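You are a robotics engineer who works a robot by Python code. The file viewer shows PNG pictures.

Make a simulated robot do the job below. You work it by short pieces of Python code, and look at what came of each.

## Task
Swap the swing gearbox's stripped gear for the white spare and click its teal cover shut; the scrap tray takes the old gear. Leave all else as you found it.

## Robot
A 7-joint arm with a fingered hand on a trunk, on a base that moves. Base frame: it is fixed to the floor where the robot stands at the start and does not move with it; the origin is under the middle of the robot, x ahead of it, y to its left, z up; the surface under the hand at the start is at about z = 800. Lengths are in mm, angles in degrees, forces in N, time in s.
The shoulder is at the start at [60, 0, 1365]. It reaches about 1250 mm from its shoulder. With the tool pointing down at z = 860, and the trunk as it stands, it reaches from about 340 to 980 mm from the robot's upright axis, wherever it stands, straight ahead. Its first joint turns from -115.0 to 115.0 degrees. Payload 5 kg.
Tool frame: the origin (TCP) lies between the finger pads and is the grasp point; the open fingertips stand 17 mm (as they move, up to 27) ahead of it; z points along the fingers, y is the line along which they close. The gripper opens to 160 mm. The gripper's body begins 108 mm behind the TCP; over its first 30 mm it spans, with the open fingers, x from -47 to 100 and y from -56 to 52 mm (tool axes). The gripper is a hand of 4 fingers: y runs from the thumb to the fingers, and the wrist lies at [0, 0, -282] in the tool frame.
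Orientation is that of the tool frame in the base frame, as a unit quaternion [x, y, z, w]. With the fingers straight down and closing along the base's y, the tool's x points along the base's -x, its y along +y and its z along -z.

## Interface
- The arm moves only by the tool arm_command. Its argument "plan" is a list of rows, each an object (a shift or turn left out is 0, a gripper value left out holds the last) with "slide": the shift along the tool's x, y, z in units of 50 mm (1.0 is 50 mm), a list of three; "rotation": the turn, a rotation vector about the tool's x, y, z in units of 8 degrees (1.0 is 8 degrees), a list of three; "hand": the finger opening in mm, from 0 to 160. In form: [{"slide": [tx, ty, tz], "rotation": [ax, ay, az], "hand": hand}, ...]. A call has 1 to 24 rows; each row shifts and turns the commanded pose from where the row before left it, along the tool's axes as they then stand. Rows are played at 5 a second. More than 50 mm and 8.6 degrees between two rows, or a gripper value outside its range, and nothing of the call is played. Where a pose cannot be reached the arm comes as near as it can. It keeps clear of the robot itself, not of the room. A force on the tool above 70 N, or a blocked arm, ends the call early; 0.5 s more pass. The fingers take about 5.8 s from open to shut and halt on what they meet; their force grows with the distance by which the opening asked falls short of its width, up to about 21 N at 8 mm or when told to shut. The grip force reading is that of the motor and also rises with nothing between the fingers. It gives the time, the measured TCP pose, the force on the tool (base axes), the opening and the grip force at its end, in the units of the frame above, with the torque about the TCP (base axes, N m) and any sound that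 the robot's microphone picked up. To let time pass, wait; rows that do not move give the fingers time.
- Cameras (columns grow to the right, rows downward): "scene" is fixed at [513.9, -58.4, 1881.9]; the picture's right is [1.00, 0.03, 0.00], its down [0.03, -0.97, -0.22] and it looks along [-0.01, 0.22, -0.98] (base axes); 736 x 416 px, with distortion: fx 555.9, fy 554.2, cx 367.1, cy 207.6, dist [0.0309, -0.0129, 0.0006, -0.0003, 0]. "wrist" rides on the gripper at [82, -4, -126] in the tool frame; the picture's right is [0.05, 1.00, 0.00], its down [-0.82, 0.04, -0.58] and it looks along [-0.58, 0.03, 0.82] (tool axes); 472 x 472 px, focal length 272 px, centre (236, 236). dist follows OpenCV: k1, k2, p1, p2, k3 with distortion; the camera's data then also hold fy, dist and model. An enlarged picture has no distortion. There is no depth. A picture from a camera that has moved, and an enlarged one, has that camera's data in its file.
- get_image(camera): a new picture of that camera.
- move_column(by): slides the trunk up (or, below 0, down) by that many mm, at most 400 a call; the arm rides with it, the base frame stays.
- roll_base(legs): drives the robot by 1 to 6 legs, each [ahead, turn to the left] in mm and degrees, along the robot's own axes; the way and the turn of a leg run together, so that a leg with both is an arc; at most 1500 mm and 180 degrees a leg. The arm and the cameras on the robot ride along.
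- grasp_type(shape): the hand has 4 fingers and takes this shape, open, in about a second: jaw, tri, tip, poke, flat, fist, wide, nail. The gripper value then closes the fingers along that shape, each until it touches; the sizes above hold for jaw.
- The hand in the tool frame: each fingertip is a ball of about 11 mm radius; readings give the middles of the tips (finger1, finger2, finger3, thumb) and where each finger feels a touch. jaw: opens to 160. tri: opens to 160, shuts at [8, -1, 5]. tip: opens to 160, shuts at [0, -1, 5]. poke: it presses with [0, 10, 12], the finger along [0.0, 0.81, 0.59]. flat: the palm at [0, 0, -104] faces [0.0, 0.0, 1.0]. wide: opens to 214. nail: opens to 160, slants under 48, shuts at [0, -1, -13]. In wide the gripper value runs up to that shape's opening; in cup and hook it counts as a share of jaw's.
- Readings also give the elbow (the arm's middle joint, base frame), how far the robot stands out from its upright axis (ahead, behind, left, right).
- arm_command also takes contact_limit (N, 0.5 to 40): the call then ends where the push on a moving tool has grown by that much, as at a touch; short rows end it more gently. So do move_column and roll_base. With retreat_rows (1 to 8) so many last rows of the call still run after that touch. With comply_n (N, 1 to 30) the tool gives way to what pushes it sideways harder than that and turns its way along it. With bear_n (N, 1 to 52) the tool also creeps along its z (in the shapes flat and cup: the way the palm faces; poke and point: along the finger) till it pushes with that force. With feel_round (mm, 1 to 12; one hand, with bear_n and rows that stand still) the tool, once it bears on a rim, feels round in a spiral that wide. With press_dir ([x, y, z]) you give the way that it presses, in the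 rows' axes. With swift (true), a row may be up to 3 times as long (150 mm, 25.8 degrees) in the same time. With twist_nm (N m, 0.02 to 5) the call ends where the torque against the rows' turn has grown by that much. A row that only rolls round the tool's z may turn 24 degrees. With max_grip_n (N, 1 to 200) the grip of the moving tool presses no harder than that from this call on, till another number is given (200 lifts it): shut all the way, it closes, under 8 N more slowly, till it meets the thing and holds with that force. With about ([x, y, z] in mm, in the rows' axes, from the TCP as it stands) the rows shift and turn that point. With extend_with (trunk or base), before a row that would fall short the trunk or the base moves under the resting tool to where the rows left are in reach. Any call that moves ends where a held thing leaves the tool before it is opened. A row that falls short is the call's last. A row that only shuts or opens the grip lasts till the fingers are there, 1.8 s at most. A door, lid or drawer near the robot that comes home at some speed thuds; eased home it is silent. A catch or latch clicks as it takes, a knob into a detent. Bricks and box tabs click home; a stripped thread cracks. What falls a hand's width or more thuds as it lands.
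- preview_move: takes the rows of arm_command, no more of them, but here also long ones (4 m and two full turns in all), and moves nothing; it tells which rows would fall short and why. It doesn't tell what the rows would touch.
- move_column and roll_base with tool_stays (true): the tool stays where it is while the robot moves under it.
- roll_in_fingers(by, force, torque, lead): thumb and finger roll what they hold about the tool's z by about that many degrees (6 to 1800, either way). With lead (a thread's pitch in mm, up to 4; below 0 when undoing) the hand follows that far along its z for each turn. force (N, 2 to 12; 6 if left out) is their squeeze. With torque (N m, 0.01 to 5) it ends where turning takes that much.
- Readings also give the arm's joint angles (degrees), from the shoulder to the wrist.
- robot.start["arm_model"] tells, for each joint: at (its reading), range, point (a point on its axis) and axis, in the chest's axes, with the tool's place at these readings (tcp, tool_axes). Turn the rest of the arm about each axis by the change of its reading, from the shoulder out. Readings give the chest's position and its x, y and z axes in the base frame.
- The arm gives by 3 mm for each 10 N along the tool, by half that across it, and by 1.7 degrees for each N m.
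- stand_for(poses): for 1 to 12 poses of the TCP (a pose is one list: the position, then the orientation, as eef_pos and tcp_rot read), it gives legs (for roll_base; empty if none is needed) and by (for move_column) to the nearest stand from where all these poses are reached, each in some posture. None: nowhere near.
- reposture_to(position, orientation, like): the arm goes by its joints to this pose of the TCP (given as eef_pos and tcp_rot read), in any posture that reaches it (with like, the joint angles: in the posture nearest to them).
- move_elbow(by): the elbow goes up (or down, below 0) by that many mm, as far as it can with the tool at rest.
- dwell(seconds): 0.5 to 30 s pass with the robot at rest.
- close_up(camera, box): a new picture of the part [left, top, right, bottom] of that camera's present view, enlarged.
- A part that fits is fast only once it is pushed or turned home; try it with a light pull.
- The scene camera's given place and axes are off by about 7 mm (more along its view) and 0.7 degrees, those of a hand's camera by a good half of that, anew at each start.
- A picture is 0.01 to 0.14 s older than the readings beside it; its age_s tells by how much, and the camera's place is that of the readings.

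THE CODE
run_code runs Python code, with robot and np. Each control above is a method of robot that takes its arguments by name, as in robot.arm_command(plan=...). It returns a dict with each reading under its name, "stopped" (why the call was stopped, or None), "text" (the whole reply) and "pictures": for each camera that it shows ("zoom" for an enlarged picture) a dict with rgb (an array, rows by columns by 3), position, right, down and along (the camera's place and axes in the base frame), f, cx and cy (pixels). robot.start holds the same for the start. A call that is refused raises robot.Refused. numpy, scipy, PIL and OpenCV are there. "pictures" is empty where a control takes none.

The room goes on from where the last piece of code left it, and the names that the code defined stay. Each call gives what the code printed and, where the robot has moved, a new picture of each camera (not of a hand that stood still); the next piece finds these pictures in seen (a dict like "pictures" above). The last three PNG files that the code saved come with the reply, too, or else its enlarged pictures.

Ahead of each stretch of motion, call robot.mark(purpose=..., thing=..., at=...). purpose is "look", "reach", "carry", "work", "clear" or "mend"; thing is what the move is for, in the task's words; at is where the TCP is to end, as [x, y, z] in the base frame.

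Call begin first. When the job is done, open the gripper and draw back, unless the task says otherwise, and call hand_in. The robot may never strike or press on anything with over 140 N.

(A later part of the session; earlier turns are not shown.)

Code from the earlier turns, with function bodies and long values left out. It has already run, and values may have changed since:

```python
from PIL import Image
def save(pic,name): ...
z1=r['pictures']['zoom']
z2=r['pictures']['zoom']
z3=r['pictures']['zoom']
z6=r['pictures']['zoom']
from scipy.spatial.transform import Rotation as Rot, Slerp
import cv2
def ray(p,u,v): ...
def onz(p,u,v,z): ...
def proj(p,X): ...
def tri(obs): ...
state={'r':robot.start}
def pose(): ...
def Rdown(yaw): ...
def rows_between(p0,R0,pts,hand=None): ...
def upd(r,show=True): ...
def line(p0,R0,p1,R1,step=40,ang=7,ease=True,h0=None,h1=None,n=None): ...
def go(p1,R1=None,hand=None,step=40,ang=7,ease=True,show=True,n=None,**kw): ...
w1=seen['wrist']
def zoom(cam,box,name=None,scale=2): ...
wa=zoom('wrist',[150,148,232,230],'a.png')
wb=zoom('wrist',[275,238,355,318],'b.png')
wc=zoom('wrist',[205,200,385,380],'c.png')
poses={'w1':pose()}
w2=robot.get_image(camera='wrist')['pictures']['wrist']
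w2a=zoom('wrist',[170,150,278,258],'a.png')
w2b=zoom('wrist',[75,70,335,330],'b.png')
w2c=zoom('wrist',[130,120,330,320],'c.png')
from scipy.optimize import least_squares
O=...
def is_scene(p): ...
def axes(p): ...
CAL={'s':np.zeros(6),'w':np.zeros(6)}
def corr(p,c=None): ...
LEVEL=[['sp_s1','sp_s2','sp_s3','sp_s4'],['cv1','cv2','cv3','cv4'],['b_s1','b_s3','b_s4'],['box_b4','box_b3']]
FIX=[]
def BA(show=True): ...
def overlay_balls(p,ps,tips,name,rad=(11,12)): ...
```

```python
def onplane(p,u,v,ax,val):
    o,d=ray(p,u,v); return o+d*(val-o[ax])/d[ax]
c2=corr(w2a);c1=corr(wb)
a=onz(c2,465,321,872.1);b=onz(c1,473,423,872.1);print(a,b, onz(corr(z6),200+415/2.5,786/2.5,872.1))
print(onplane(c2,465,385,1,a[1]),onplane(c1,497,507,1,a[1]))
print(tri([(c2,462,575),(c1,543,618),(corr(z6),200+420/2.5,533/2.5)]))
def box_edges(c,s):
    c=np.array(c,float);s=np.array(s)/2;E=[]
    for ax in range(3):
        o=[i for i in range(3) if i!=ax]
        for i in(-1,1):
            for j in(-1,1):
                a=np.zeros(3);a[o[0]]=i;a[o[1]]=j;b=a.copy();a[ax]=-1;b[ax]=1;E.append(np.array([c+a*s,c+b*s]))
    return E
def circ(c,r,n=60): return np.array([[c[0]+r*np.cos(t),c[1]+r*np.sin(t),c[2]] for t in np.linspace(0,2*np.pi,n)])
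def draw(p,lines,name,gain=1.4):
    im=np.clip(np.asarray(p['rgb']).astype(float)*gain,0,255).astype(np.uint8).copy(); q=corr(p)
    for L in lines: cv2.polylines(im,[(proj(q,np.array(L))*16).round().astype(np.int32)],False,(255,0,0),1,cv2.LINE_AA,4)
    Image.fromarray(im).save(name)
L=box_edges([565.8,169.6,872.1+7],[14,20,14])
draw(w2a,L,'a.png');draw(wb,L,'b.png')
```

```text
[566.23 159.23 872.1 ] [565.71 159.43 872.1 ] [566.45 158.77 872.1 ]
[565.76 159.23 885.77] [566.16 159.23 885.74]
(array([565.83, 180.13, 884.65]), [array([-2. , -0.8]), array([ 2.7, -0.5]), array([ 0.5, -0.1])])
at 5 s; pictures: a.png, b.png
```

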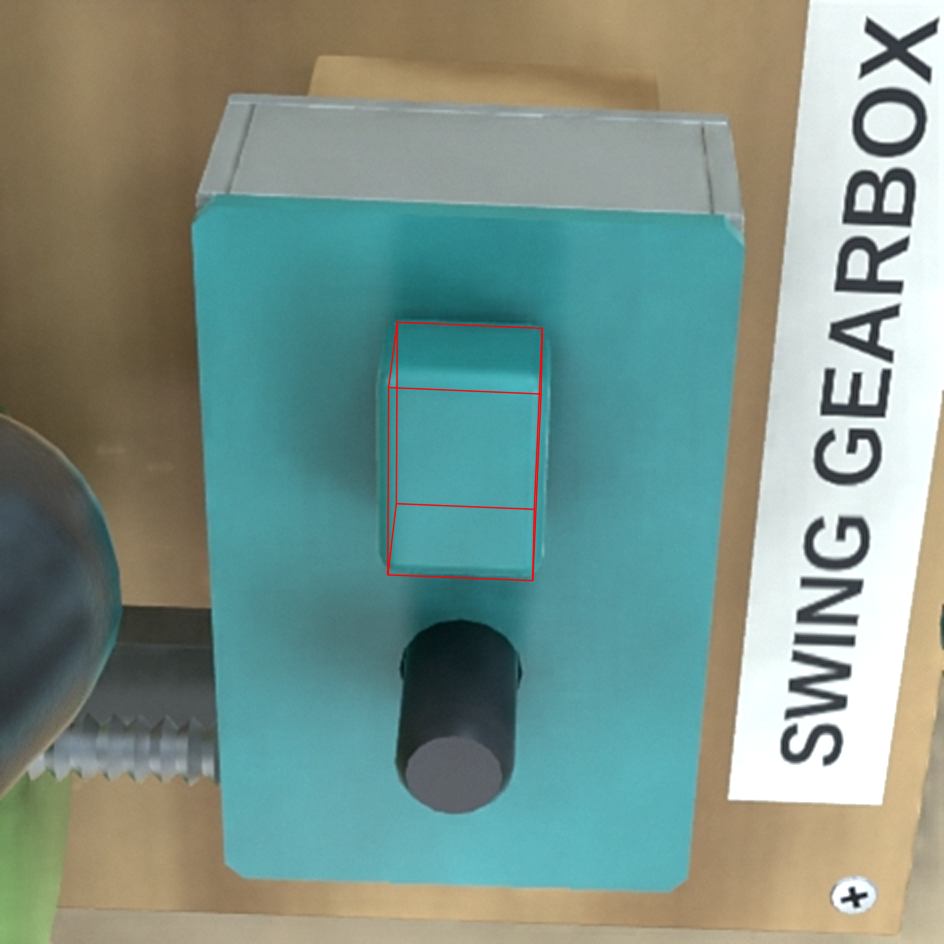

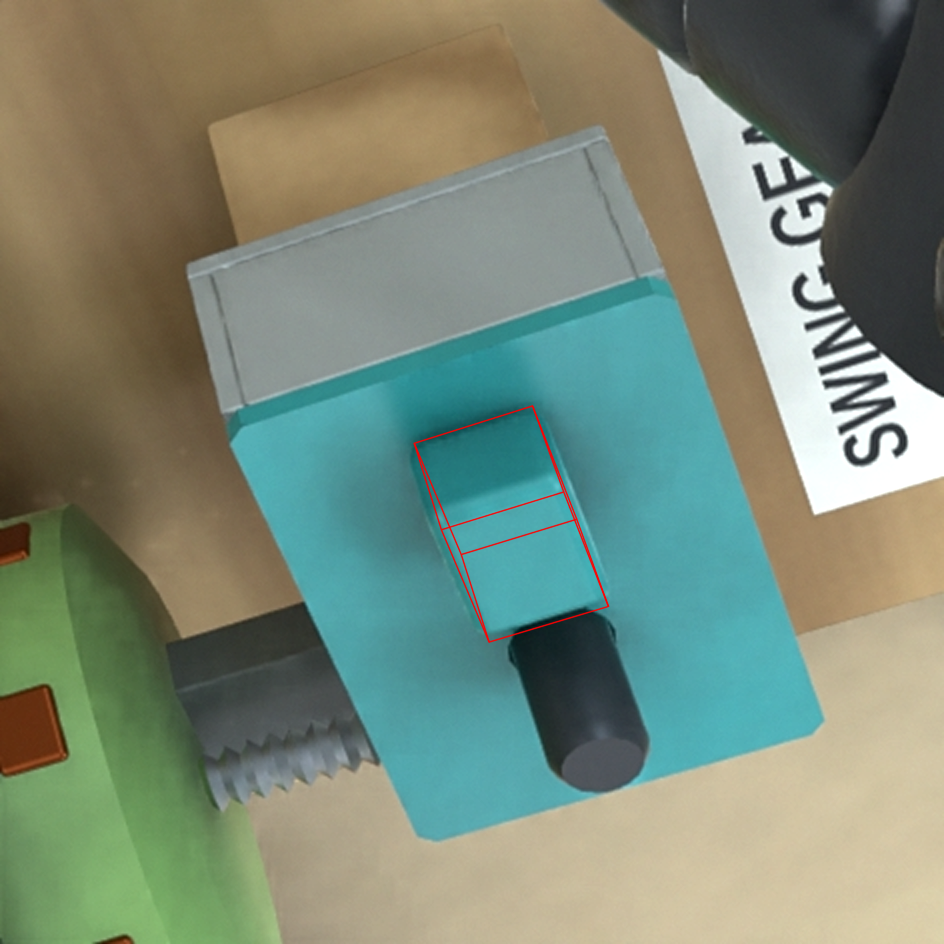

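```python
robot.mark(purpose='reach',thing='teal cover',at=[565.3,170.5,890])
r=go([565.3,170.5,912],Rdown(90.2),hand=25,step=12)
poses['w3']=pose()
w3a=zoom('wrist',[150,150,310,310],'a.png')
w3b=zoom('wrist',[40,40,340,340],'b.png')
```

```text
t: 7.1
eef_pos: [567.2, 171.8, 912.1]
tcp_rot: [0.709, -0.705, -0.002, -0.005]
force: [-0.8, -0.7, 0.3]
moment: [-0.01, 0.0, 0.04]
gripper_width: 24.9
finger_force: 0.0
shape: tip
fingertips: [[29.5, 123.1, -13.4], [0.3, 21.5, 5.0], [-29.9, 125.9, -14.7], [-0.2, -26.0, 3.8]]
joint angles: [-8.5, 52.5, 11.3, 119.2, -45.5, 12.1, -120.0]
elbow: [477.8, 71.2, 1636.4]
joints allow a turn about the tool's z of: [360.0, -70.0]
trunk travel left (down, up): [-720.0, 270.0]
robot x, y, heading: [-2.7, 0.7, 0.0]
stands out: [647.0, 310.0, 350.0, 350.0]
chest position: [1.2, -0.7, 1365.9]
chest axes: [[1.0, 0.0, -0.0001], [0.0, 1.0, -0.0002], [0.0001, 0.0002, 1.0]]
at 7 s; pictures: scene, wrist, a.png, b.png
```

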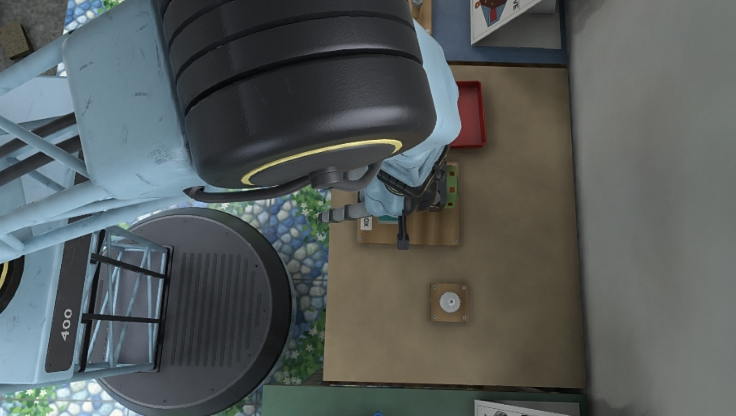

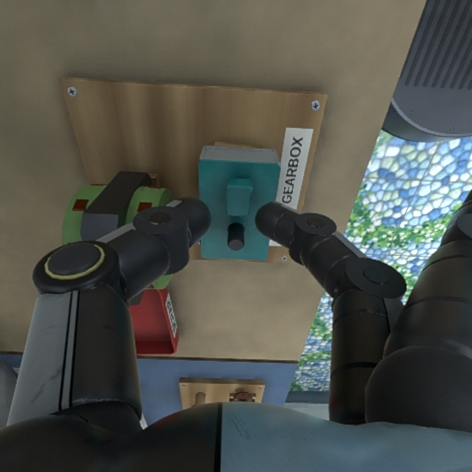

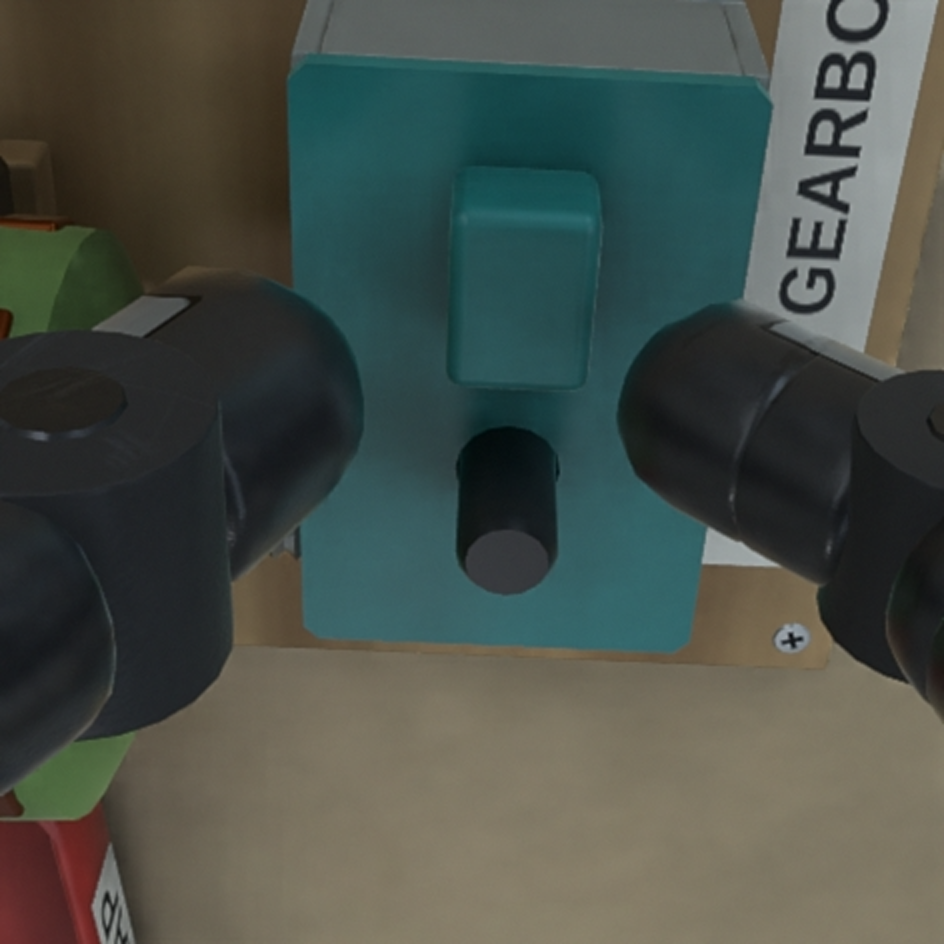

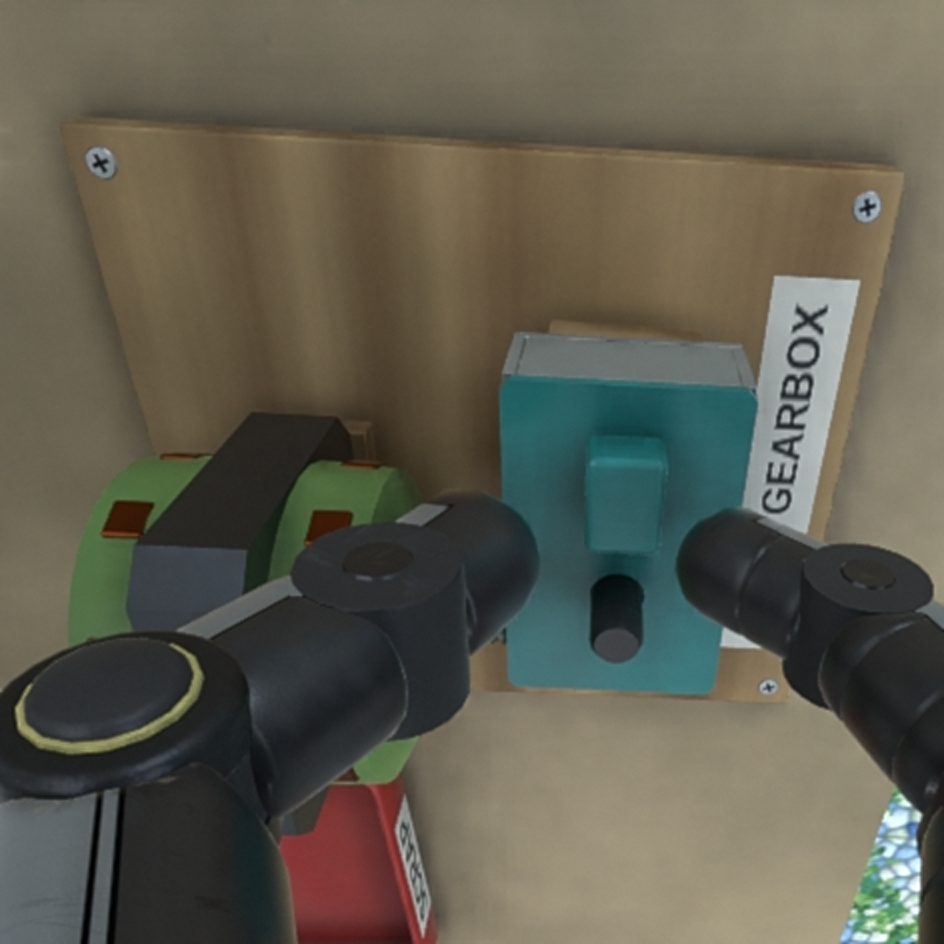

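```python
def mul(a,b): return (a[0]+a[1].apply(b[0]), a[1]*b[1])
def inv(a): return (-a[1].inv().apply(a[0]), a[1].inv())
def campose(p): return (np.array(p['position'],float),Rot.from_matrix(axes(p)))
M0=(np.array(robot.start['eef_pos'],float),Rot.from_quat(robot.start['tcp_rot']))
Es=[]
for m,p in ((M0,robot.start['pictures']['wrist']),(poses['w1'],w1),(poses['w2'],w2),(poses['w3'],w3a)):
    E=mul(inv(m),campose(p)); Es.append(E); print(E[0],E[1].as_rotvec(degrees=True))
def desc(T): return T[0], (T[1]*Rdown(0).inv()).as_euler('zyx',degrees=True)
C=(M0[0],Rdown(0))
for m,T,m2 in ((M0,([590,-40,1020],Rdown(62)),poses['w1']),(poses['w1'],([557,140,955],Rdown(90)),poses['w2']),(poses['w2'],([565.3,170.5,912],Rdown(90.2)),poses['w3'])):
    C=mul(C,mul(inv(m),(np.array(T[0],float),T[1]))); print('cmd',*desc(C),'meas',*desc(m2))
for k,uv in dict(cv1=(688,653),cv2=(304,636),cv3=(288,65),cv4=(774,90),pin=(506,562),blk=(522,305),b_s1=(792,638)).items(): O[k].append((w3a,*uv))
O['b_s3'].append((w3b,101,162));O['b_s4'].append((w3b,867,206))
P=BA()
```

```text
[  82.05   -6.55 -126.05] [-28.06 -26.97  83.93]
[  81.94   -4.7  -127.52] [-28.17 -26.72  84.1 ]
[  81.02   -4.75 -125.56] [-28.27 -26.66  84.12]
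[  83.19   -4.66 -125.21] [-28.19 -26.57  84.18]
cmd [ 590.21  -40.21 1019.16] [62.   -0.11 -0.11] meas [ 589.1  -42.6 1017.5] [62.01 -0.18 -0.29]
cmd [558.07 142.58 957.27] [89.99  0.06  0.18] meas [556.1 142.5 957.2] [89.84  0.08 -0.24]
cmd [567.2  170.94 912.29] [90.36 -0.02  0.42] meas [567.2 171.8 912.1] [90.33 -0.24  0.57]
cost 9.504651954758414 157 {'s': array([ 0.25, -3.4 , -4.11, -0.06,  0.7 , -0.18]), 'w': array([-1.42, -1.09, -0.23, -0.11, -0.01, -0.04])} [1.85 2.01 2.96 0.14 0.17 0.21]
[[ 0.   -0.05  0.02  0.01 -0.   -0.02]
 [-0.05 -0.04  0.08  0.    0.    0.02]
 [ 0.04  0.08 -0.1  -0.02 -0.    0.  ]]
sp_s1 [655.39  34.3  805.1 ] [2.23 2.04 3.78] [array([0.1, 0.1]), array([-0.1, -0.8])]
sp_s2 [711.85  34.5  805.09] [2.48 2.23 3.78] [array([-0.1,  0.2]), array([-0.2, -0.3])]
sp_s3 [712.18 -21.84 805.1 ] [2.49 2.18 3.78] [array([-0.2, -0.4]), array([-0.8, -0.8])]
sp_s4 [655.76 -22.02 805.1 ] [2.25 1.99 3.78] [array([ 0.3, -0.1]), array([-0.2, -1. ])]
sp_top [683.9    6.45 827.69] [2.36 2.09 3.8 ] [array([0.1, 0.1]), array([-0.2, -0.7])]
sp_disc [684.77   6.85 809.14] [2.38 2.12 3.89] [array([0.5, 0.3]), array([ 0.4, -0.6])]
cv1 [540.8  229.86 869.85] [1.87 2.03 3.49] [array([-0.4,  0. ]), array([ 1.5, -2.6]), array([-2.3, -0.5]), array([-0. ,  1.4])]
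cv2 [593.29 230.07 869.8 ] [2.05 2.16 3.5 ] [array([0.2, 0.1]), array([-0.4, -0.4]), array([ 0.8, -1.8]), array([0.2, 2.2])]
cv3 [593.66 149.65 869.77] [1.97 1.93 3.5 ] [array([-0.4, -0.8]), array([1.2, 0.3]), array([-0.2, -1.2]), array([-0.6, -0.5])]
cv4 [541.28 149.42 869.88] [1.79 1.79 3.49] [array([-0.3, -1.2]), array([-0.8, -2. ]), array([-0.7, -0.4]), array([1.1, 0. ])]
pin [567.28 201.23 888.39] [1.92 2.01 3.49] [array([0.2, 0.3]), array([ 0.1, -2.2]), array([-0.4, -0.3]), array([0.4, 1.9])]
blk [567.18 170.53 882.43] [1.89 1.93 3.51] [array([-0.6,  0.4]), array([ 0., -2.]), array([-2. , -0.7]), array([1.3, 2.2])]
b_s1 [509.42 279.76 806.24] [1.91 2.23 3.64] [array([0.2, 0.2]), array([ 0.6, -0.2]), array([ 0.3, -0.4]), array([-0.5,  0.9])]
b_s3 [695.61 125.27 806.26] [2.37 2.25 3.63] [array([0.2, 0.5]), array([-0.4, -0.7]), array([0.3, 0.5]), array([0.3, 0.5])]
b_s4 [509.9  124.33 806.25] [1.76 1.71 3.64] [array([0.1, 0. ]), array([-0.2,  0.1]), array([0.6, 0.4])]
mot_sq [631.51 206.66 894.46] [2.18 2.28 3.6 ] [array([0.1, 0. ]), array([ 0.3, -0.6])]
mot_sq2 [674.89 206.79 894.45] [2.34 2.4  3.62] [array([0.4, 0.1]), array([ 0.9, -0.6])]
box_b4 [541.27 149.42 840.17] [1.8  1.84 3.58] [array([0.8, 0.1]), array([-0.9, -2.3]), array([1. , 0.7])]
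box_b3 [593.37 149.44 840.13] [1.98 1.98 3.58] [array([-0.5,  0.6]), array([-1.7, -0. ]), array([ 1.1, -0.1])]
at 7 s; pictures: none, as the robot has not moved
```

```python
E=(np.array([82,-4.3,-126.]),Rot.concatenate([e[1] for e in Es]).mean())
Cc=(M0[0],Rdown(0))
for m,T,m2,p in ((M0,([590,-40,1020],Rdown(62)),poses['w1'],w1),(poses['w1'],([557,140,955],Rdown(90)),poses['w2'],w2),(poses['w2'],([565.3,170.5,912],Rdown(90.2)),poses['w3'],w3a)):
    Cc=mul(Cc,mul(inv(m),(np.array(T[0],float),T[1]))); print('cmd',*desc(Cc),'meas',*desc(m2),'cam',*desc(mul(campose(p),inv(E))))
print(desc(mul(campose(robot.start['pictures']['wrist']),inv(E))))
print(seen['wrist']['position'],w3a['position'],w3b['position'])
T3=mul(campose(w3a),inv(E))
print('blk in tool',T3[1].inv().apply(P['blk']-T3[0]))
overlay_balls(w3a,T3,[[0.,21.5,5.7],[0,-26.5,4]],'a.png',rad=(11,13))
overlay_balls(w2c,mul(campose(w2c),inv(E)),[[0.,36.2,5.7],[0,-42.1,4]],'b.png',rad=(11,13))
```

```text
cmd [ 590.21  -40.21 1019.16] [62.   -0.11 -0.11] meas [ 589.1  -42.6 1017.5] [62.01 -0.18 -0.29] cam [ 589.48  -42.75 1019.01] [61.99 -0.16 -0.3 ]
cmd [558.07 142.58 957.27] [89.99  0.06  0.18] meas [556.1 142.5 957.2] [89.84  0.08 -0.24] cam [556.31 143.5  956.78] [89.83  0.2  -0.23]
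cmd [567.2  170.94 912.29] [90.36 -0.02  0.42] meas [567.2 171.8 912.1] [90.33 -0.24  0.57] cam [567.35 170.4  911.16] [90.28 -0.12  0.47]
(array([ 653.38, -397.4 , 1127.18]), array([ 0.06,  0.01, -0.14]))
[ 571.8   87.4 1036.5] [ 571.8   87.4 1036.5] [ 571.8   87.4 1036.5]
blk in tool [ 0.1   0.23 28.73]
[729.11 422.95]
[230.36 410.86]
[743.6  431.29]
[245.82 419.06]
[797.82 485.26]
[146.94 464.71]
[809.26 491.96]
[159.58 471.21]
at 7 s; pictures: a.png, b.png
```

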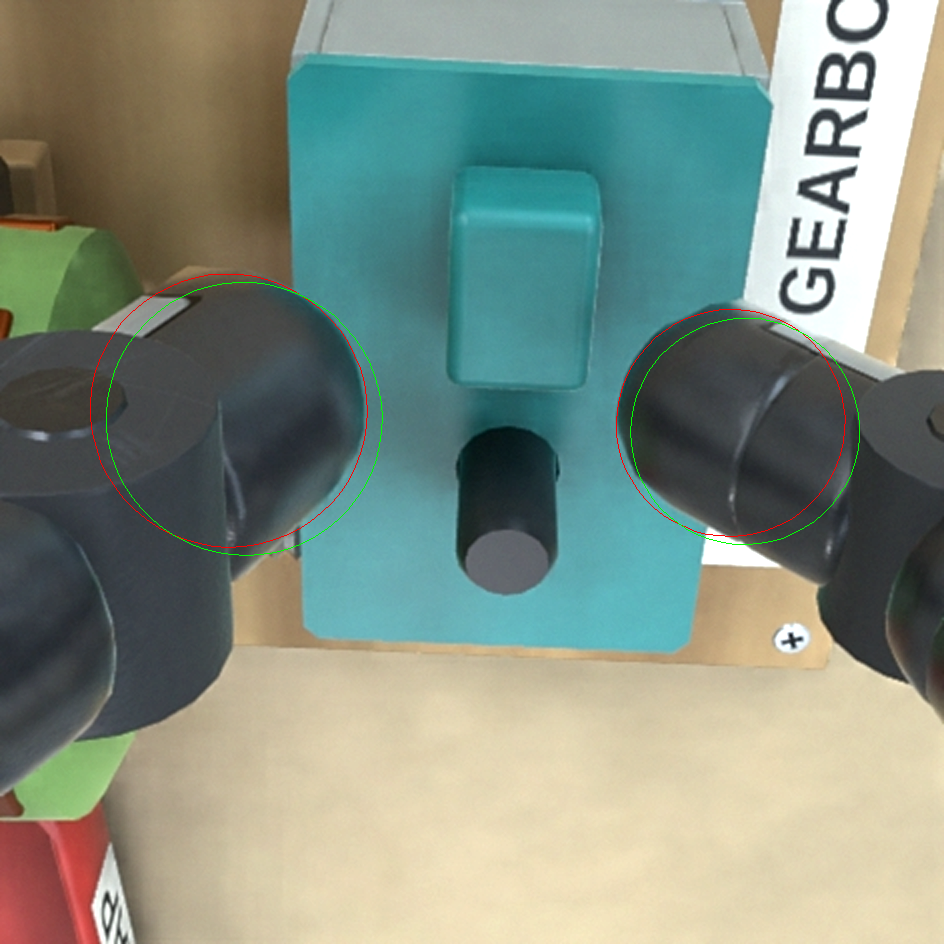

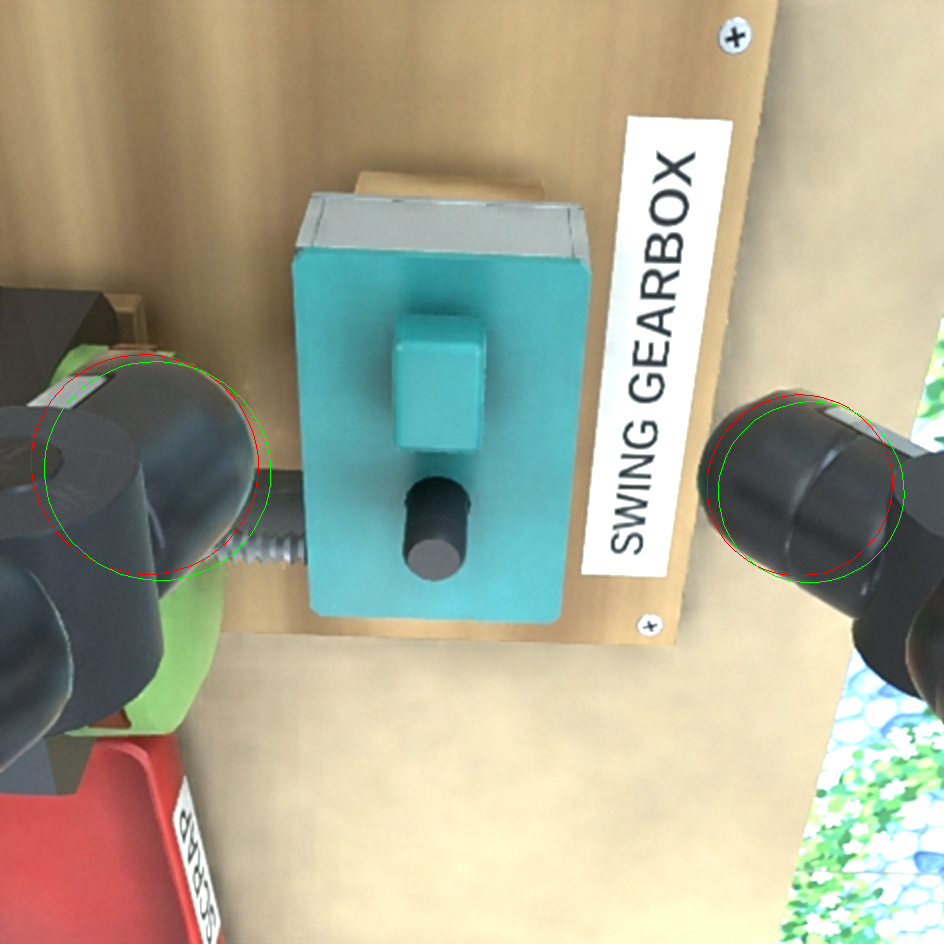

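```python
def toolpose(p): return mul(campose(p),inv(E))
def tw(p,t): T=toolpose(p); return T[0]+T[1].apply(t)
FIX[:]=[(w3a,tw(w3a,[0,21.5,5.7]),730,417,.5),(w3a,tw(w3a,[0,-26.5,4]),226,409,.5),(w2c,tw(w2c,[0,36.2,5.7]),790,481,.5),(w2c,tw(w2c,[0,-42.1,4]),142,463,.5)]
DV={}
DIST=[('cv1','cv2',52),('cv3','cv4',52),('cv1','cv4',80),('cv2','cv3',80)]
def BA(show=True):
    names=list(O); X0=np.array([tri([(corr(p),u,v) for p,u,v in O[n]])[0] for n in names])
    views=sorted({tuple(p['position']) for n in names for p,u,v in O[n] if not is_scene(p)})
    pics={id(p):p for n in names for p,u,v in O[n]}
    def res(x):
        cs,cw=x[:6],x[6:12]; dv=x[12:12+6*len(views)].reshape(-1,6); X=x[12+6*len(views):].reshape(-1,3); out=[]
        cp={i:(corr(p,cs) if is_scene(p) else corr(p,cw+dv[views.index(tuple(p['position']))])) for i,p in pics.items()}
        for n,Xi in zip(names,X):
            for p,u,v in O[n]:
                out+=list((proj(cp[id(p)],Xi)-[u,v])/(0.8 if is_scene(p) else 1.5))
        for p,Xk,u,v,s in FIX:
            q=corr(p,cw); out+=list((proj(q,Xk)-[u,v])/(s*p['f']/153))
        out+=list(cs/[5,5,8,.5,.5,.5])+list(cw/[2.5,2.5,4,.3,.3,.3])+list((dv/[.8,.8,.8,.1,.1,.1]).ravel())
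        for L in LEVEL:
            z=np.array([X[names.index(n)][2] for n in L if n in names]); out+=list((z-z.mean())/0.2)
        for a,b,d in DIST: out.append((np.linalg.norm(X[names.index(a)]-X[names.index(b)])-d)/0.5)
        return np.array(out)
    s=least_squares(res,np.r_[CAL['s'],CAL['w'],np.zeros(6*len(views)),X0.ravel()])
    CAL['s'],CAL['w']=s.x[:6],s.x[6:12]
    DV.update(zip(views,s.x[12:12+6*len(views)].reshape(-1,6)))
    P=dict(zip(names,s.x[12+6*len(views):].reshape(-1,3)))
    cov=np.linalg.inv(s.jac.T@s.jac); sd=np.sqrt(np.diag(cov))
    if show:
        print('cost',s.cost,len(s.fun),CAL,sd[6:12]); print(s.x[12:12+6*len(views)].reshape(-1,6))
        for i,n in enumerate(names): print(n,P[n],sd[12+6*len(views)+3*i:][:3],'maxres %.1f'%max(np.abs(proj(cv(p),P[n])-[u,v]).max() for p,u,v in O[n]))
    return P
def cv(p):
    return corr(p) if is_scene(p) else corr(p,CAL['w']+DV.get(tuple(p['position']),np.zeros(6)))
def truetool(p):
    Et=mul(inv(toolpose(p)),campose(corr(p))); return mul(campose(cv(p)),inv(Et))
P=BA()
T3=truetool(w3a); print(desc(T3),'blk in tool',T3[1].inv().apply(P['blk']-T3[0]))
```

```text
cost 15.95703250760458 169 {'s': array([-0.73, -4.32, -0.41, -0.07,  0.66, -0.19]), 'w': array([ 0.27, -0.11, -0.31, -0.17,  0.07, -0.01])} [0.51 0.46 1.11 0.14 0.16 0.18]
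[[ 0.26 -0.41  0.36  0.01 -0.   -0.06]
 [-0.37 -0.04  0.16 -0.    0.03  0.04]
 [ 0.06  0.25 -0.64 -0.02 -0.02 -0.  ]]
sp_s1 [652.99  35.35 807.43] [0.84 0.98 1.68] maxres 0.3
sp_s2 [709.12  35.57 807.41] [0.96 1.07 1.68] maxres 0.3
sp_s3 [709.45 -20.46 807.44] [1.04 1.03 1.69] maxres 0.7
sp_s4 [653.37 -20.67 807.45] [0.92 0.94 1.69] maxres 0.4
sp_top [681.37   7.66 829.81] [0.92 0.99 1.71] maxres 0.2
sp_disc [682.19   8.07 811.43] [0.95 1.01 1.8 ] maxres 0.8
cv1 [539.02 229.85 871.89] [0.75 1.04 1.32] maxres 1.7
cv2 [591.21 230.06 871.8 ] [0.75 1.06 1.32] maxres 1.1
cv3 [591.61 150.04 871.73] [0.64 0.92 1.33] maxres 1.6
cv4 [539.52 149.8  871.9 ] [0.64 0.91 1.33] maxres 1.0
pin [565.38 201.4  890.22] [0.68 1.02 1.33] maxres 0.7
blk [565.29 170.87 884.25] [0.64 0.96 1.34] maxres 1.5
b_s1 [507.7  279.52 808.73] [0.95 1.31 1.55] maxres 0.8
b_s3 [692.82 125.82 808.74] [0.9  1.08 1.55] maxres 0.7
b_s4 [508.24 124.88 808.73] [0.78 0.94 1.56] maxres 0.2
mot_sq [629.25 206.8  896.29] [0.77 1.15 1.49] maxres 0.2
mot_sq2 [672.36 206.94 896.28] [0.82 1.19 1.52] maxres 0.9
box_b4 [539.47 149.9  842.22] [0.67 0.94 1.4 ] maxres 1.2
box_b3 [591.3  149.93 842.15] [0.68 0.96 1.4 ] maxres 1.5
(array([567.35, 170.27, 911.86]), array([90.27, -0.14,  0.49])) blk in tool [-0.38  2.13 27.6 ]
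at 7 s; pictures: none, as the robot has not moved
```

```python
def Rt(yaw,ry=0,rx=0): return Rot.from_euler('zyx',[yaw,ry,rx],degrees=True)*Rdown(0)
state['cmd']=(np.array([567.3,170.7,912.0]),Rt(90.3,-0.1,0.48))
def meas():
    a=pose(); p=robot.get_image(camera='wrist')['pictures']['wrist']; b=toolpose(p)
    return ((a[0]+b[0])/2, Rot.concatenate([a[1],b[1]]).mean())
SKIP=('joint angles','elbow','trunk','robot x','stands out','chest','joints allow','shape')
def brief(r): print(' | '.join(l for l in r['text'].split('\n') if not l.startswith(SKIP)))
def run(pts,**kw):
    p0,R0=state['cmd']
    r=robot.arm_command(plan=rows_between(p0,R0,pts),**kw); state['r']=r; brief(r)
    m=meas()
    if r['stopped'] or any(k in kw for k in('bear_n','comply_n')): state['cmd']=m
    else: state['cmd']=(np.array(pts[-1][0],float),pts[-1][1])
    print('   stopped:',r['stopped'],'cmd',*desc(state['cmd']),'meas',*desc(m))
    return r
def path(*segs):
    p,R=state['cmd']; pts=[]
    for s in segs:
        s=dict(s); p1=np.array(s.pop('p',p),float)+np.array(s.pop('d',[0,0,0])); R1=s.pop('R',R); h=s.pop('hand',None)
        s.setdefault('ease',False)
        pts+=line(p,R,p1,R1,h1=h,**s); p,R=p1,R1
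    return pts
RC=Rdown(90.25)
robot.mark(purpose='reach',thing='teal cover',at=[564.8,171,889])
r=run(path(dict(p=[564.8,171,903],R=RC,n=2),dict(p=[564.8,171,894],n=2),dict(p=[564.8,171,884],step=1)),contact_limit=2.5)
w4a=zoom('wrist',[160,150,320,310],'a.png')
```

```text
t: 9.0 | eef_pos: [563.3, 170.6, 893.1] | tcp_rot: [0.709, -0.705, 0.0, 0.002] | force: [0.4, -0.5, -0.5] | moment: [0.03, 0.01, -0.01] | gripper_width: 26.0 | finger_force: 0.0 | fingertips: [[30.2, 123.0, -13.5], [0.1, 23.1, 6.2], [-29.9, 125.9, -14.7], [-0.2, -26.0, 3.8]] | touch: [-, [-1.5, 20.7, 17.3], -, -] | stopped in row 7: the force on the tool changed by as much as was asked; the commanded pose now lies on the row's line, as far along as the tool got
   stopped: stopped in row 7: the force on the tool changed by as much as was asked; the commanded pose now lies on the row's line, as far along as the tool got cmd [563.42 169.98 893.17] [90.32  0.2  -0.11] meas [563.42 169.98 893.17] [90.32  0.2  -0.11]
at 9 s; pictures: scene, wrist, a.png
```

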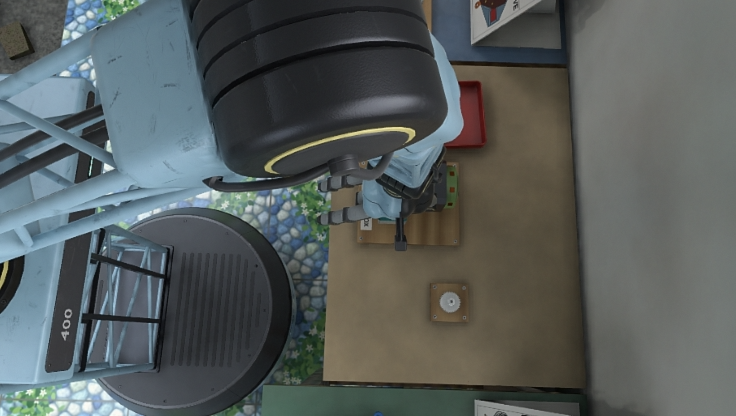

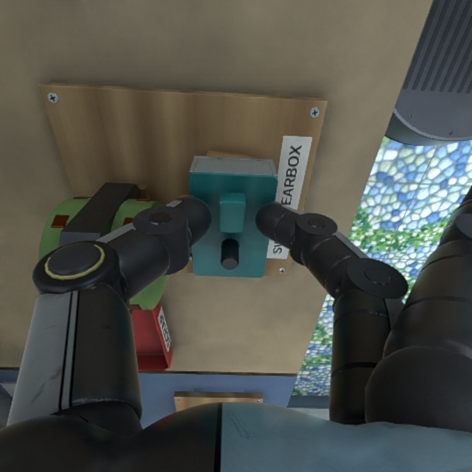

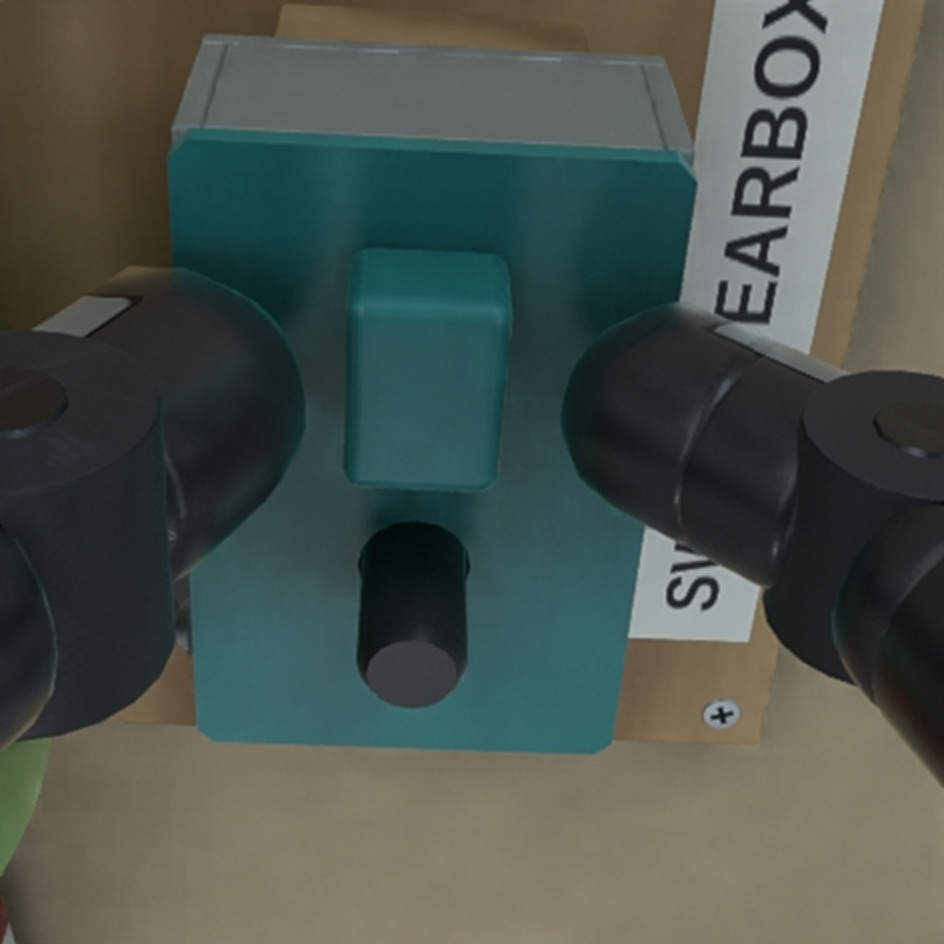

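```python
for k,uv in dict(cv1=(610,755),cv2=(197,739),cv3=(167,138),cv4=(698,165),pin=(412,674),blk=(426,397),b_s1=(721,714),box_b4=(664,57),box_b3=(205,34)).items(): O[k].append((w4a,*uv))
ZP=[('cv4',875.7,0.7)]
import inspect
def BA(show=True):
    names=list(O); X0=np.array([tri([(corr(p),u,v) for p,u,v in O[n]])[0] for n in names])
    views=sorted({tuple(p['position']) for n in names for p,u,v in O[n] if not is_scene(p)})
    pics={id(p):p for n in names for p,u,v in O[n]}
    def res(x):
        cs,cw=x[:6],x[6:12]; dv=x[12:12+6*len(views)].reshape(-1,6); X=x[12+6*len(views):].reshape(-1,3); out=[]
        cp={i:(corr(p,cs) if is_scene(p) else corr(p,cw+dv[views.index(tuple(p['position']))])) for i,p in pics.items()}
        for n,Xi in zip(names,X):
            for p,u,v in O[n]:
                out+=list((proj(cp[id(p)],Xi)-[u,v])/(0.8 if is_scene(p) else 1.5))
        for p,Xk,u,v,s in FIX:
            q=corr(p,cw); out+=list((proj(q,Xk)-[u,v])/(s*p['f']/153))
        out+=list(cs/[5,5,8,.5,.5,.5])+list(cw/[2.5,2.5,4,.3,.3,.3])+list((dv/[.8,.8,.8,.1,.1,.1]).ravel())
        for L in LEVEL:
            z=np.array([X[names.index(n)][2] for n in L if n in names]); out+=list((z-z.mean())/0.2)
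        for a,b,d in DIST: out.append((np.linalg.norm(X[names.index(a)]-X[names.index(b)])-d)/0.5)
        for a,z,s in ZP: out.append((X[names.index(a)][2]-z)/s)
        return np.array(out)
    s=least_squares(res,np.r_[CAL['s'],CAL['w'],np.zeros(6*len(views)),X0.ravel()])
    CAL['s'],CAL['w']=s.x[:6],s.x[6:12]
    DV.update(zip(views,s.x[12:12+6*len(views)].reshape(-1,6)))
    P=dict(zip(names,s.x[12+6*len(views):].reshape(-1,3)))
    cov=np.linalg.inv(s.jac.T@s.jac); sd=np.sqrt(np.diag(cov))
    if show:
        print('cost',s.cost,len(s.fun),CAL,sd[6:12]); print(np.c_[views,s.x[12:12+6*len(views)].reshape(-1,6)])
        for i,n in enumerate(names): print(n,P[n],sd[12+6*len(views)+3*i:][:3],'maxres %.1f'%max(np.abs(proj(cv(p),P[n])-[u,v]).max() for p,u,v in O[n]))
    return P
P=BA()
T4=truetool(w4a); print(desc(T4),'blk in tool',T4[1].inv().apply(P['blk']-T4[0]),T4[1].inv().apply(P['cv4']-T4[0]))
```

```text
cost 23.636819600828254 194 {'s': array([-1.14, -3.06,  0.01, -0.05,  0.69, -0.13]), 'w': array([ 0.43,  0.07, -2.39, -0.18,  0.03,  0.04])} [0.49 0.45 0.82 0.14 0.15 0.18]
[[ 554.4  -116.5  1145.3     0.19   -0.2     0.51   -0.01   -0.01   -0.06]
 [ 560.8    62.   1083.1    -0.28   -0.08   -0.12   -0.02    0.02    0.03]
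 [ 568.8    87.5  1019.3    -0.01    0.56   -0.36    0.02    0.02    0.01]
 [ 571.8    87.4  1036.5     0.16    0.28   -1.07   -0.03   -0.03    0.  ]]
sp_s1 [652.52  34.18 810.43] [0.77 0.85 1.16] maxres 0.3
sp_s2 [708.47  34.35 810.41] [0.87 0.94 1.16] maxres 0.3
sp_s3 [708.74 -21.51 810.44] [0.96 0.94 1.18] maxres 0.7
sp_s4 [652.83 -21.65 810.44] [0.86 0.85 1.18] maxres 0.3
sp_top [680.78   6.55 832.73] [0.84 0.88 1.24] maxres 0.2
sp_disc [681.6    6.95 814.41] [0.87 0.9  1.33] maxres 0.8
cv1 [539.11 228.15 874.72] [0.64 0.76 0.64] maxres 1.6
cv2 [591.15 228.29 874.62] [0.64 0.77 0.65] maxres 1.0
cv3 [591.43 148.52 874.58] [0.54 0.68 0.65] maxres 1.7
cv4 [539.56 148.34 874.79] [0.55 0.67 0.61] maxres 1.3
pin [565.32 199.7  893.06] [0.58 0.75 0.7 ] maxres 1.2
blk [565.23 169.26 886.97] [0.54 0.72 0.72] maxres 2.5
b_s1 [507.99 277.71 811.8 ] [0.82 1.05 0.93] maxres 0.9
b_s3 [692.27 124.31 811.8 ] [0.79 0.89 0.93] maxres 0.7
b_s4 [508.36 123.57 811.8 ] [0.69 0.76 0.95] maxres 0.2
mot_sq [629.01 205.04 899.07] [0.67 0.9  0.97] maxres 0.2
mot_sq2 [671.98 205.13 899.07] [0.72 0.95 1.  ] maxres 0.9
box_b4 [539.51 148.39 845.15] [0.58 0.72 0.74] maxres 1.2
box_b3 [591.15 148.45 845.07] [0.58 0.73 0.75] maxres 1.5
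(array([563.49, 169.56, 893.83]), array([90.32,  0.25, -0.08])) blk in tool [ 0.3  -1.77  6.85] [21.06 23.96 19.17]
at 9 s; pictures: none, as the robot has not moved
```

```python
robot.mark(purpose='reach',thing='teal cover',at=[564,170,893])
r=run(path(dict(d=[0.7,0,-0.3],hand=0,n=1),dict(hand=0,n=3)))
w5a=zoom('wrist',[160,150,320,310],'a.png')
```

```text
t: 11.3 | eef_pos: [565.1, 170.6, 893.0] | tcp_rot: [0.709, -0.705, 0.001, -0.001] | force: [0.3, -0.5, 0.3] | mean force: [0.06, -0.05, 0.12] | moment: [-0.03, -0.23, -0.01] | gripper_width: 16.8 | finger_force: 20.9 | fingertips: [[29.9, 103.8, -0.1], [0.1, 14.9, 6.2], [-30.4, 99.0, 2.7], [0.3, -24.1, 3.9]] | touch: [-, [0.5, 6.6, 6.0], -, [-1.8, -26.9, 19.0]]
   stopped: None cmd [564.12 169.98 892.87] [90.32  0.2  -0.11] meas [565.1  170.18 893.31] [90.37 -0.19 -0.02]
at 11 s; pictures: scene, wrist, a.png
```

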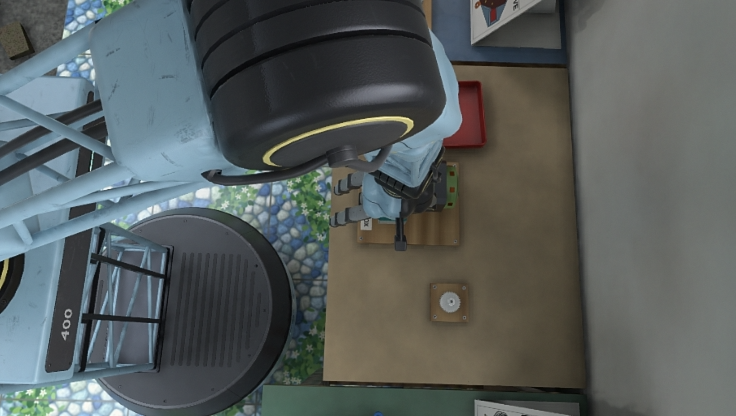

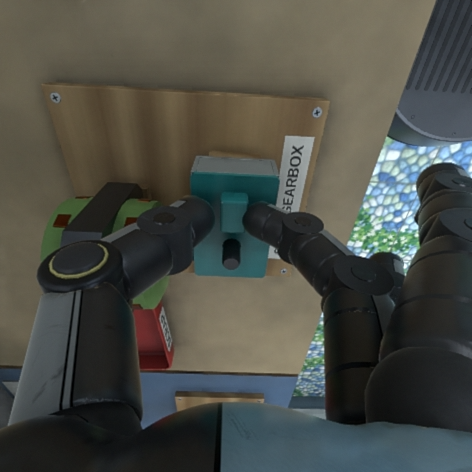

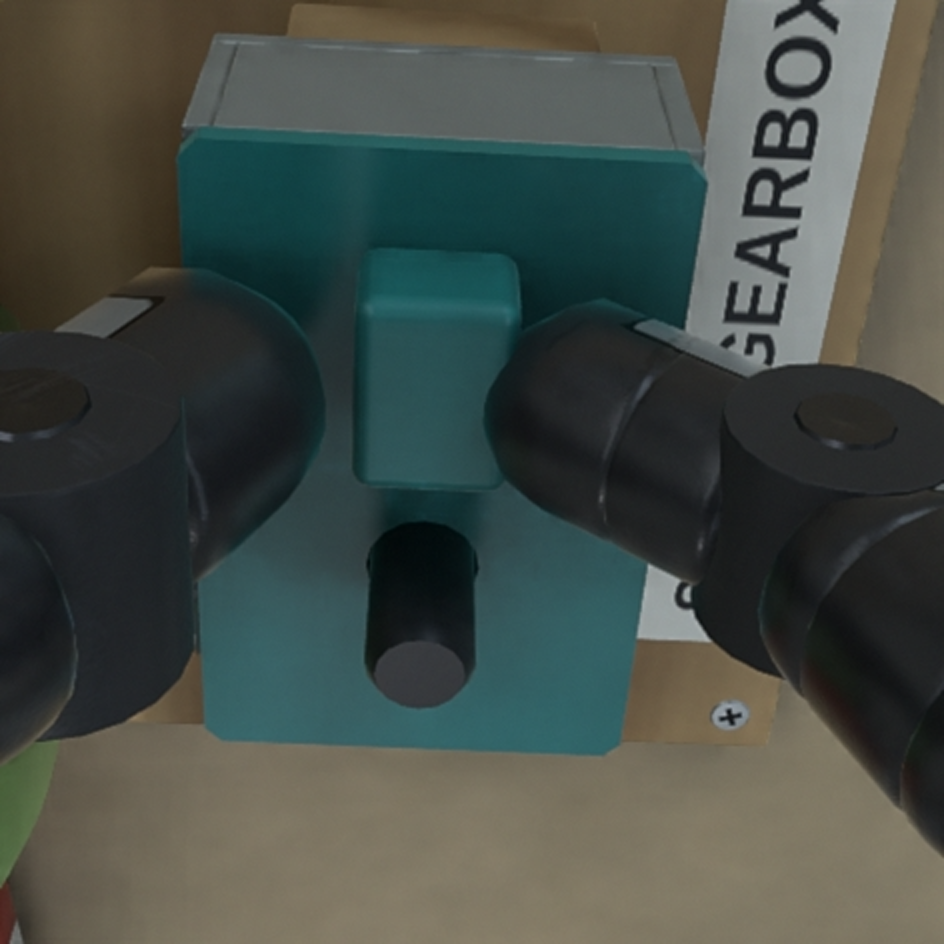

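```python
robot.mark(purpose='mend',thing='teal cover',at=[564,170,894.2])
r=run(path(dict(hand=19,n=1),dict(d=[-0.5,0,1.2],hand=19,n=1),dict(hand=19,n=1),dict(hand=0,n=3)))
w5a=zoom('wrist',[160,150,320,310],'a.png')
```

```text
t: 13.7 | eef_pos: [564.0, 171.3, 894.1] | tcp_rot: [0.709, -0.705, -0.001, 0.003] | force: [1.0, 1.1, -1.1] | mean force: [0.4, 0.21, 0.09] | moment: [-0.04, -0.02, -0.01] | gripper_width: 13.3 | finger_force: 21.3 | fingertips: [[29.9, 100.4, 2.2], [0.8, 13.7, 5.6], [-29.9, 100.8, 1.8], [1.1, -17.4, 2.8]] | touch: [-, [0.7, 6.8, 5.6], -, [-0.5, -8.7, 6.1]]
   stopped: None cmd [563.62 169.98 894.07] [90.32  0.2  -0.11] meas [563.96 171.61 894.13] [90.3   0.27 -0.14]
at 14 s; pictures: scene, wrist, a.png
```

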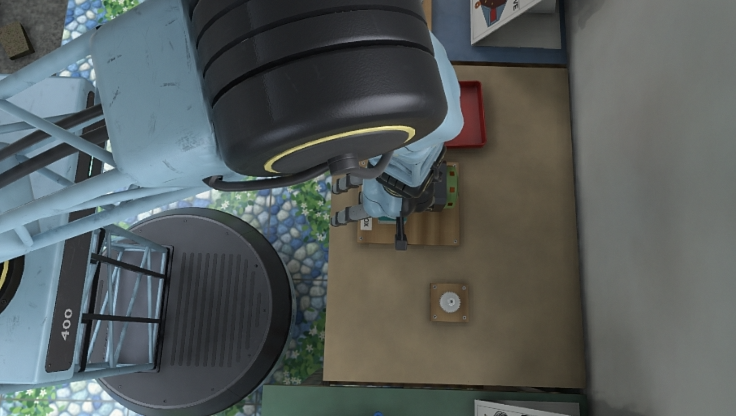

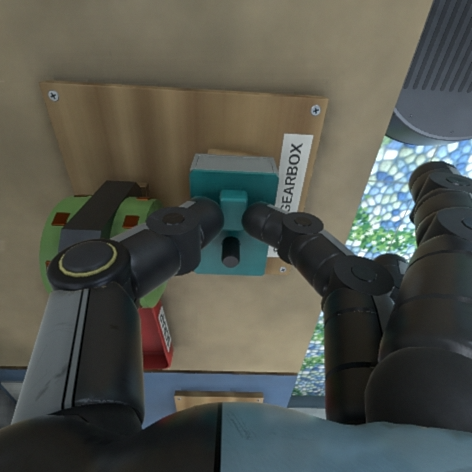

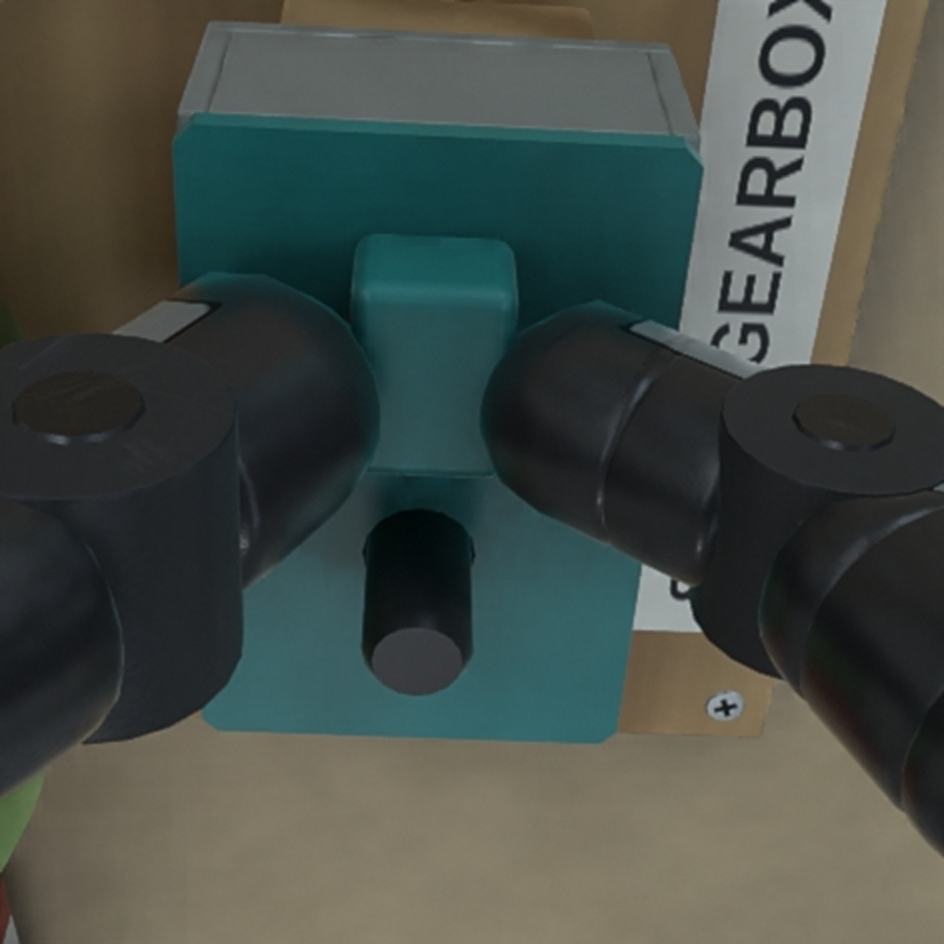

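```python
seat_cover=meas(); seat_cmd=state['cmd']
robot.mark(purpose='work',thing='teal cover',at=[564,170,904])
r=run(path(dict(d=[0,0,10],n=8)),contact_limit=25)
w6a=zoom('wrist',[160,150,320,310],'a.png')
```

```text
t: 15.7 | eef_pos: [563.8, 172.7, 904.8] | tcp_rot: [0.709, -0.705, -0.001, 0.002] | force: [0.0, 0.4, -1.1] | moment: [-0.01, -0.01, 0.02] | gripper_width: 12.2 | finger_force: 21.2 | fingertips: [[30.0, 95.3, 4.2], [0.8, 13.7, 5.6], [-29.8, 94.3, 3.6], [0.4, -18.0, 3.5]] | touch: [-, [-0.3, 7.5, 5.9], -, [0.2, -9.1, 6.6]] | heard: pop
   stopped: None cmd [563.62 169.98 904.07] [90.32  0.2  -0.11] meas [562.97 171.83 904.11] [90.35  0.17 -0.11]
at 16 s; pictures: scene, wrist, a.png
```

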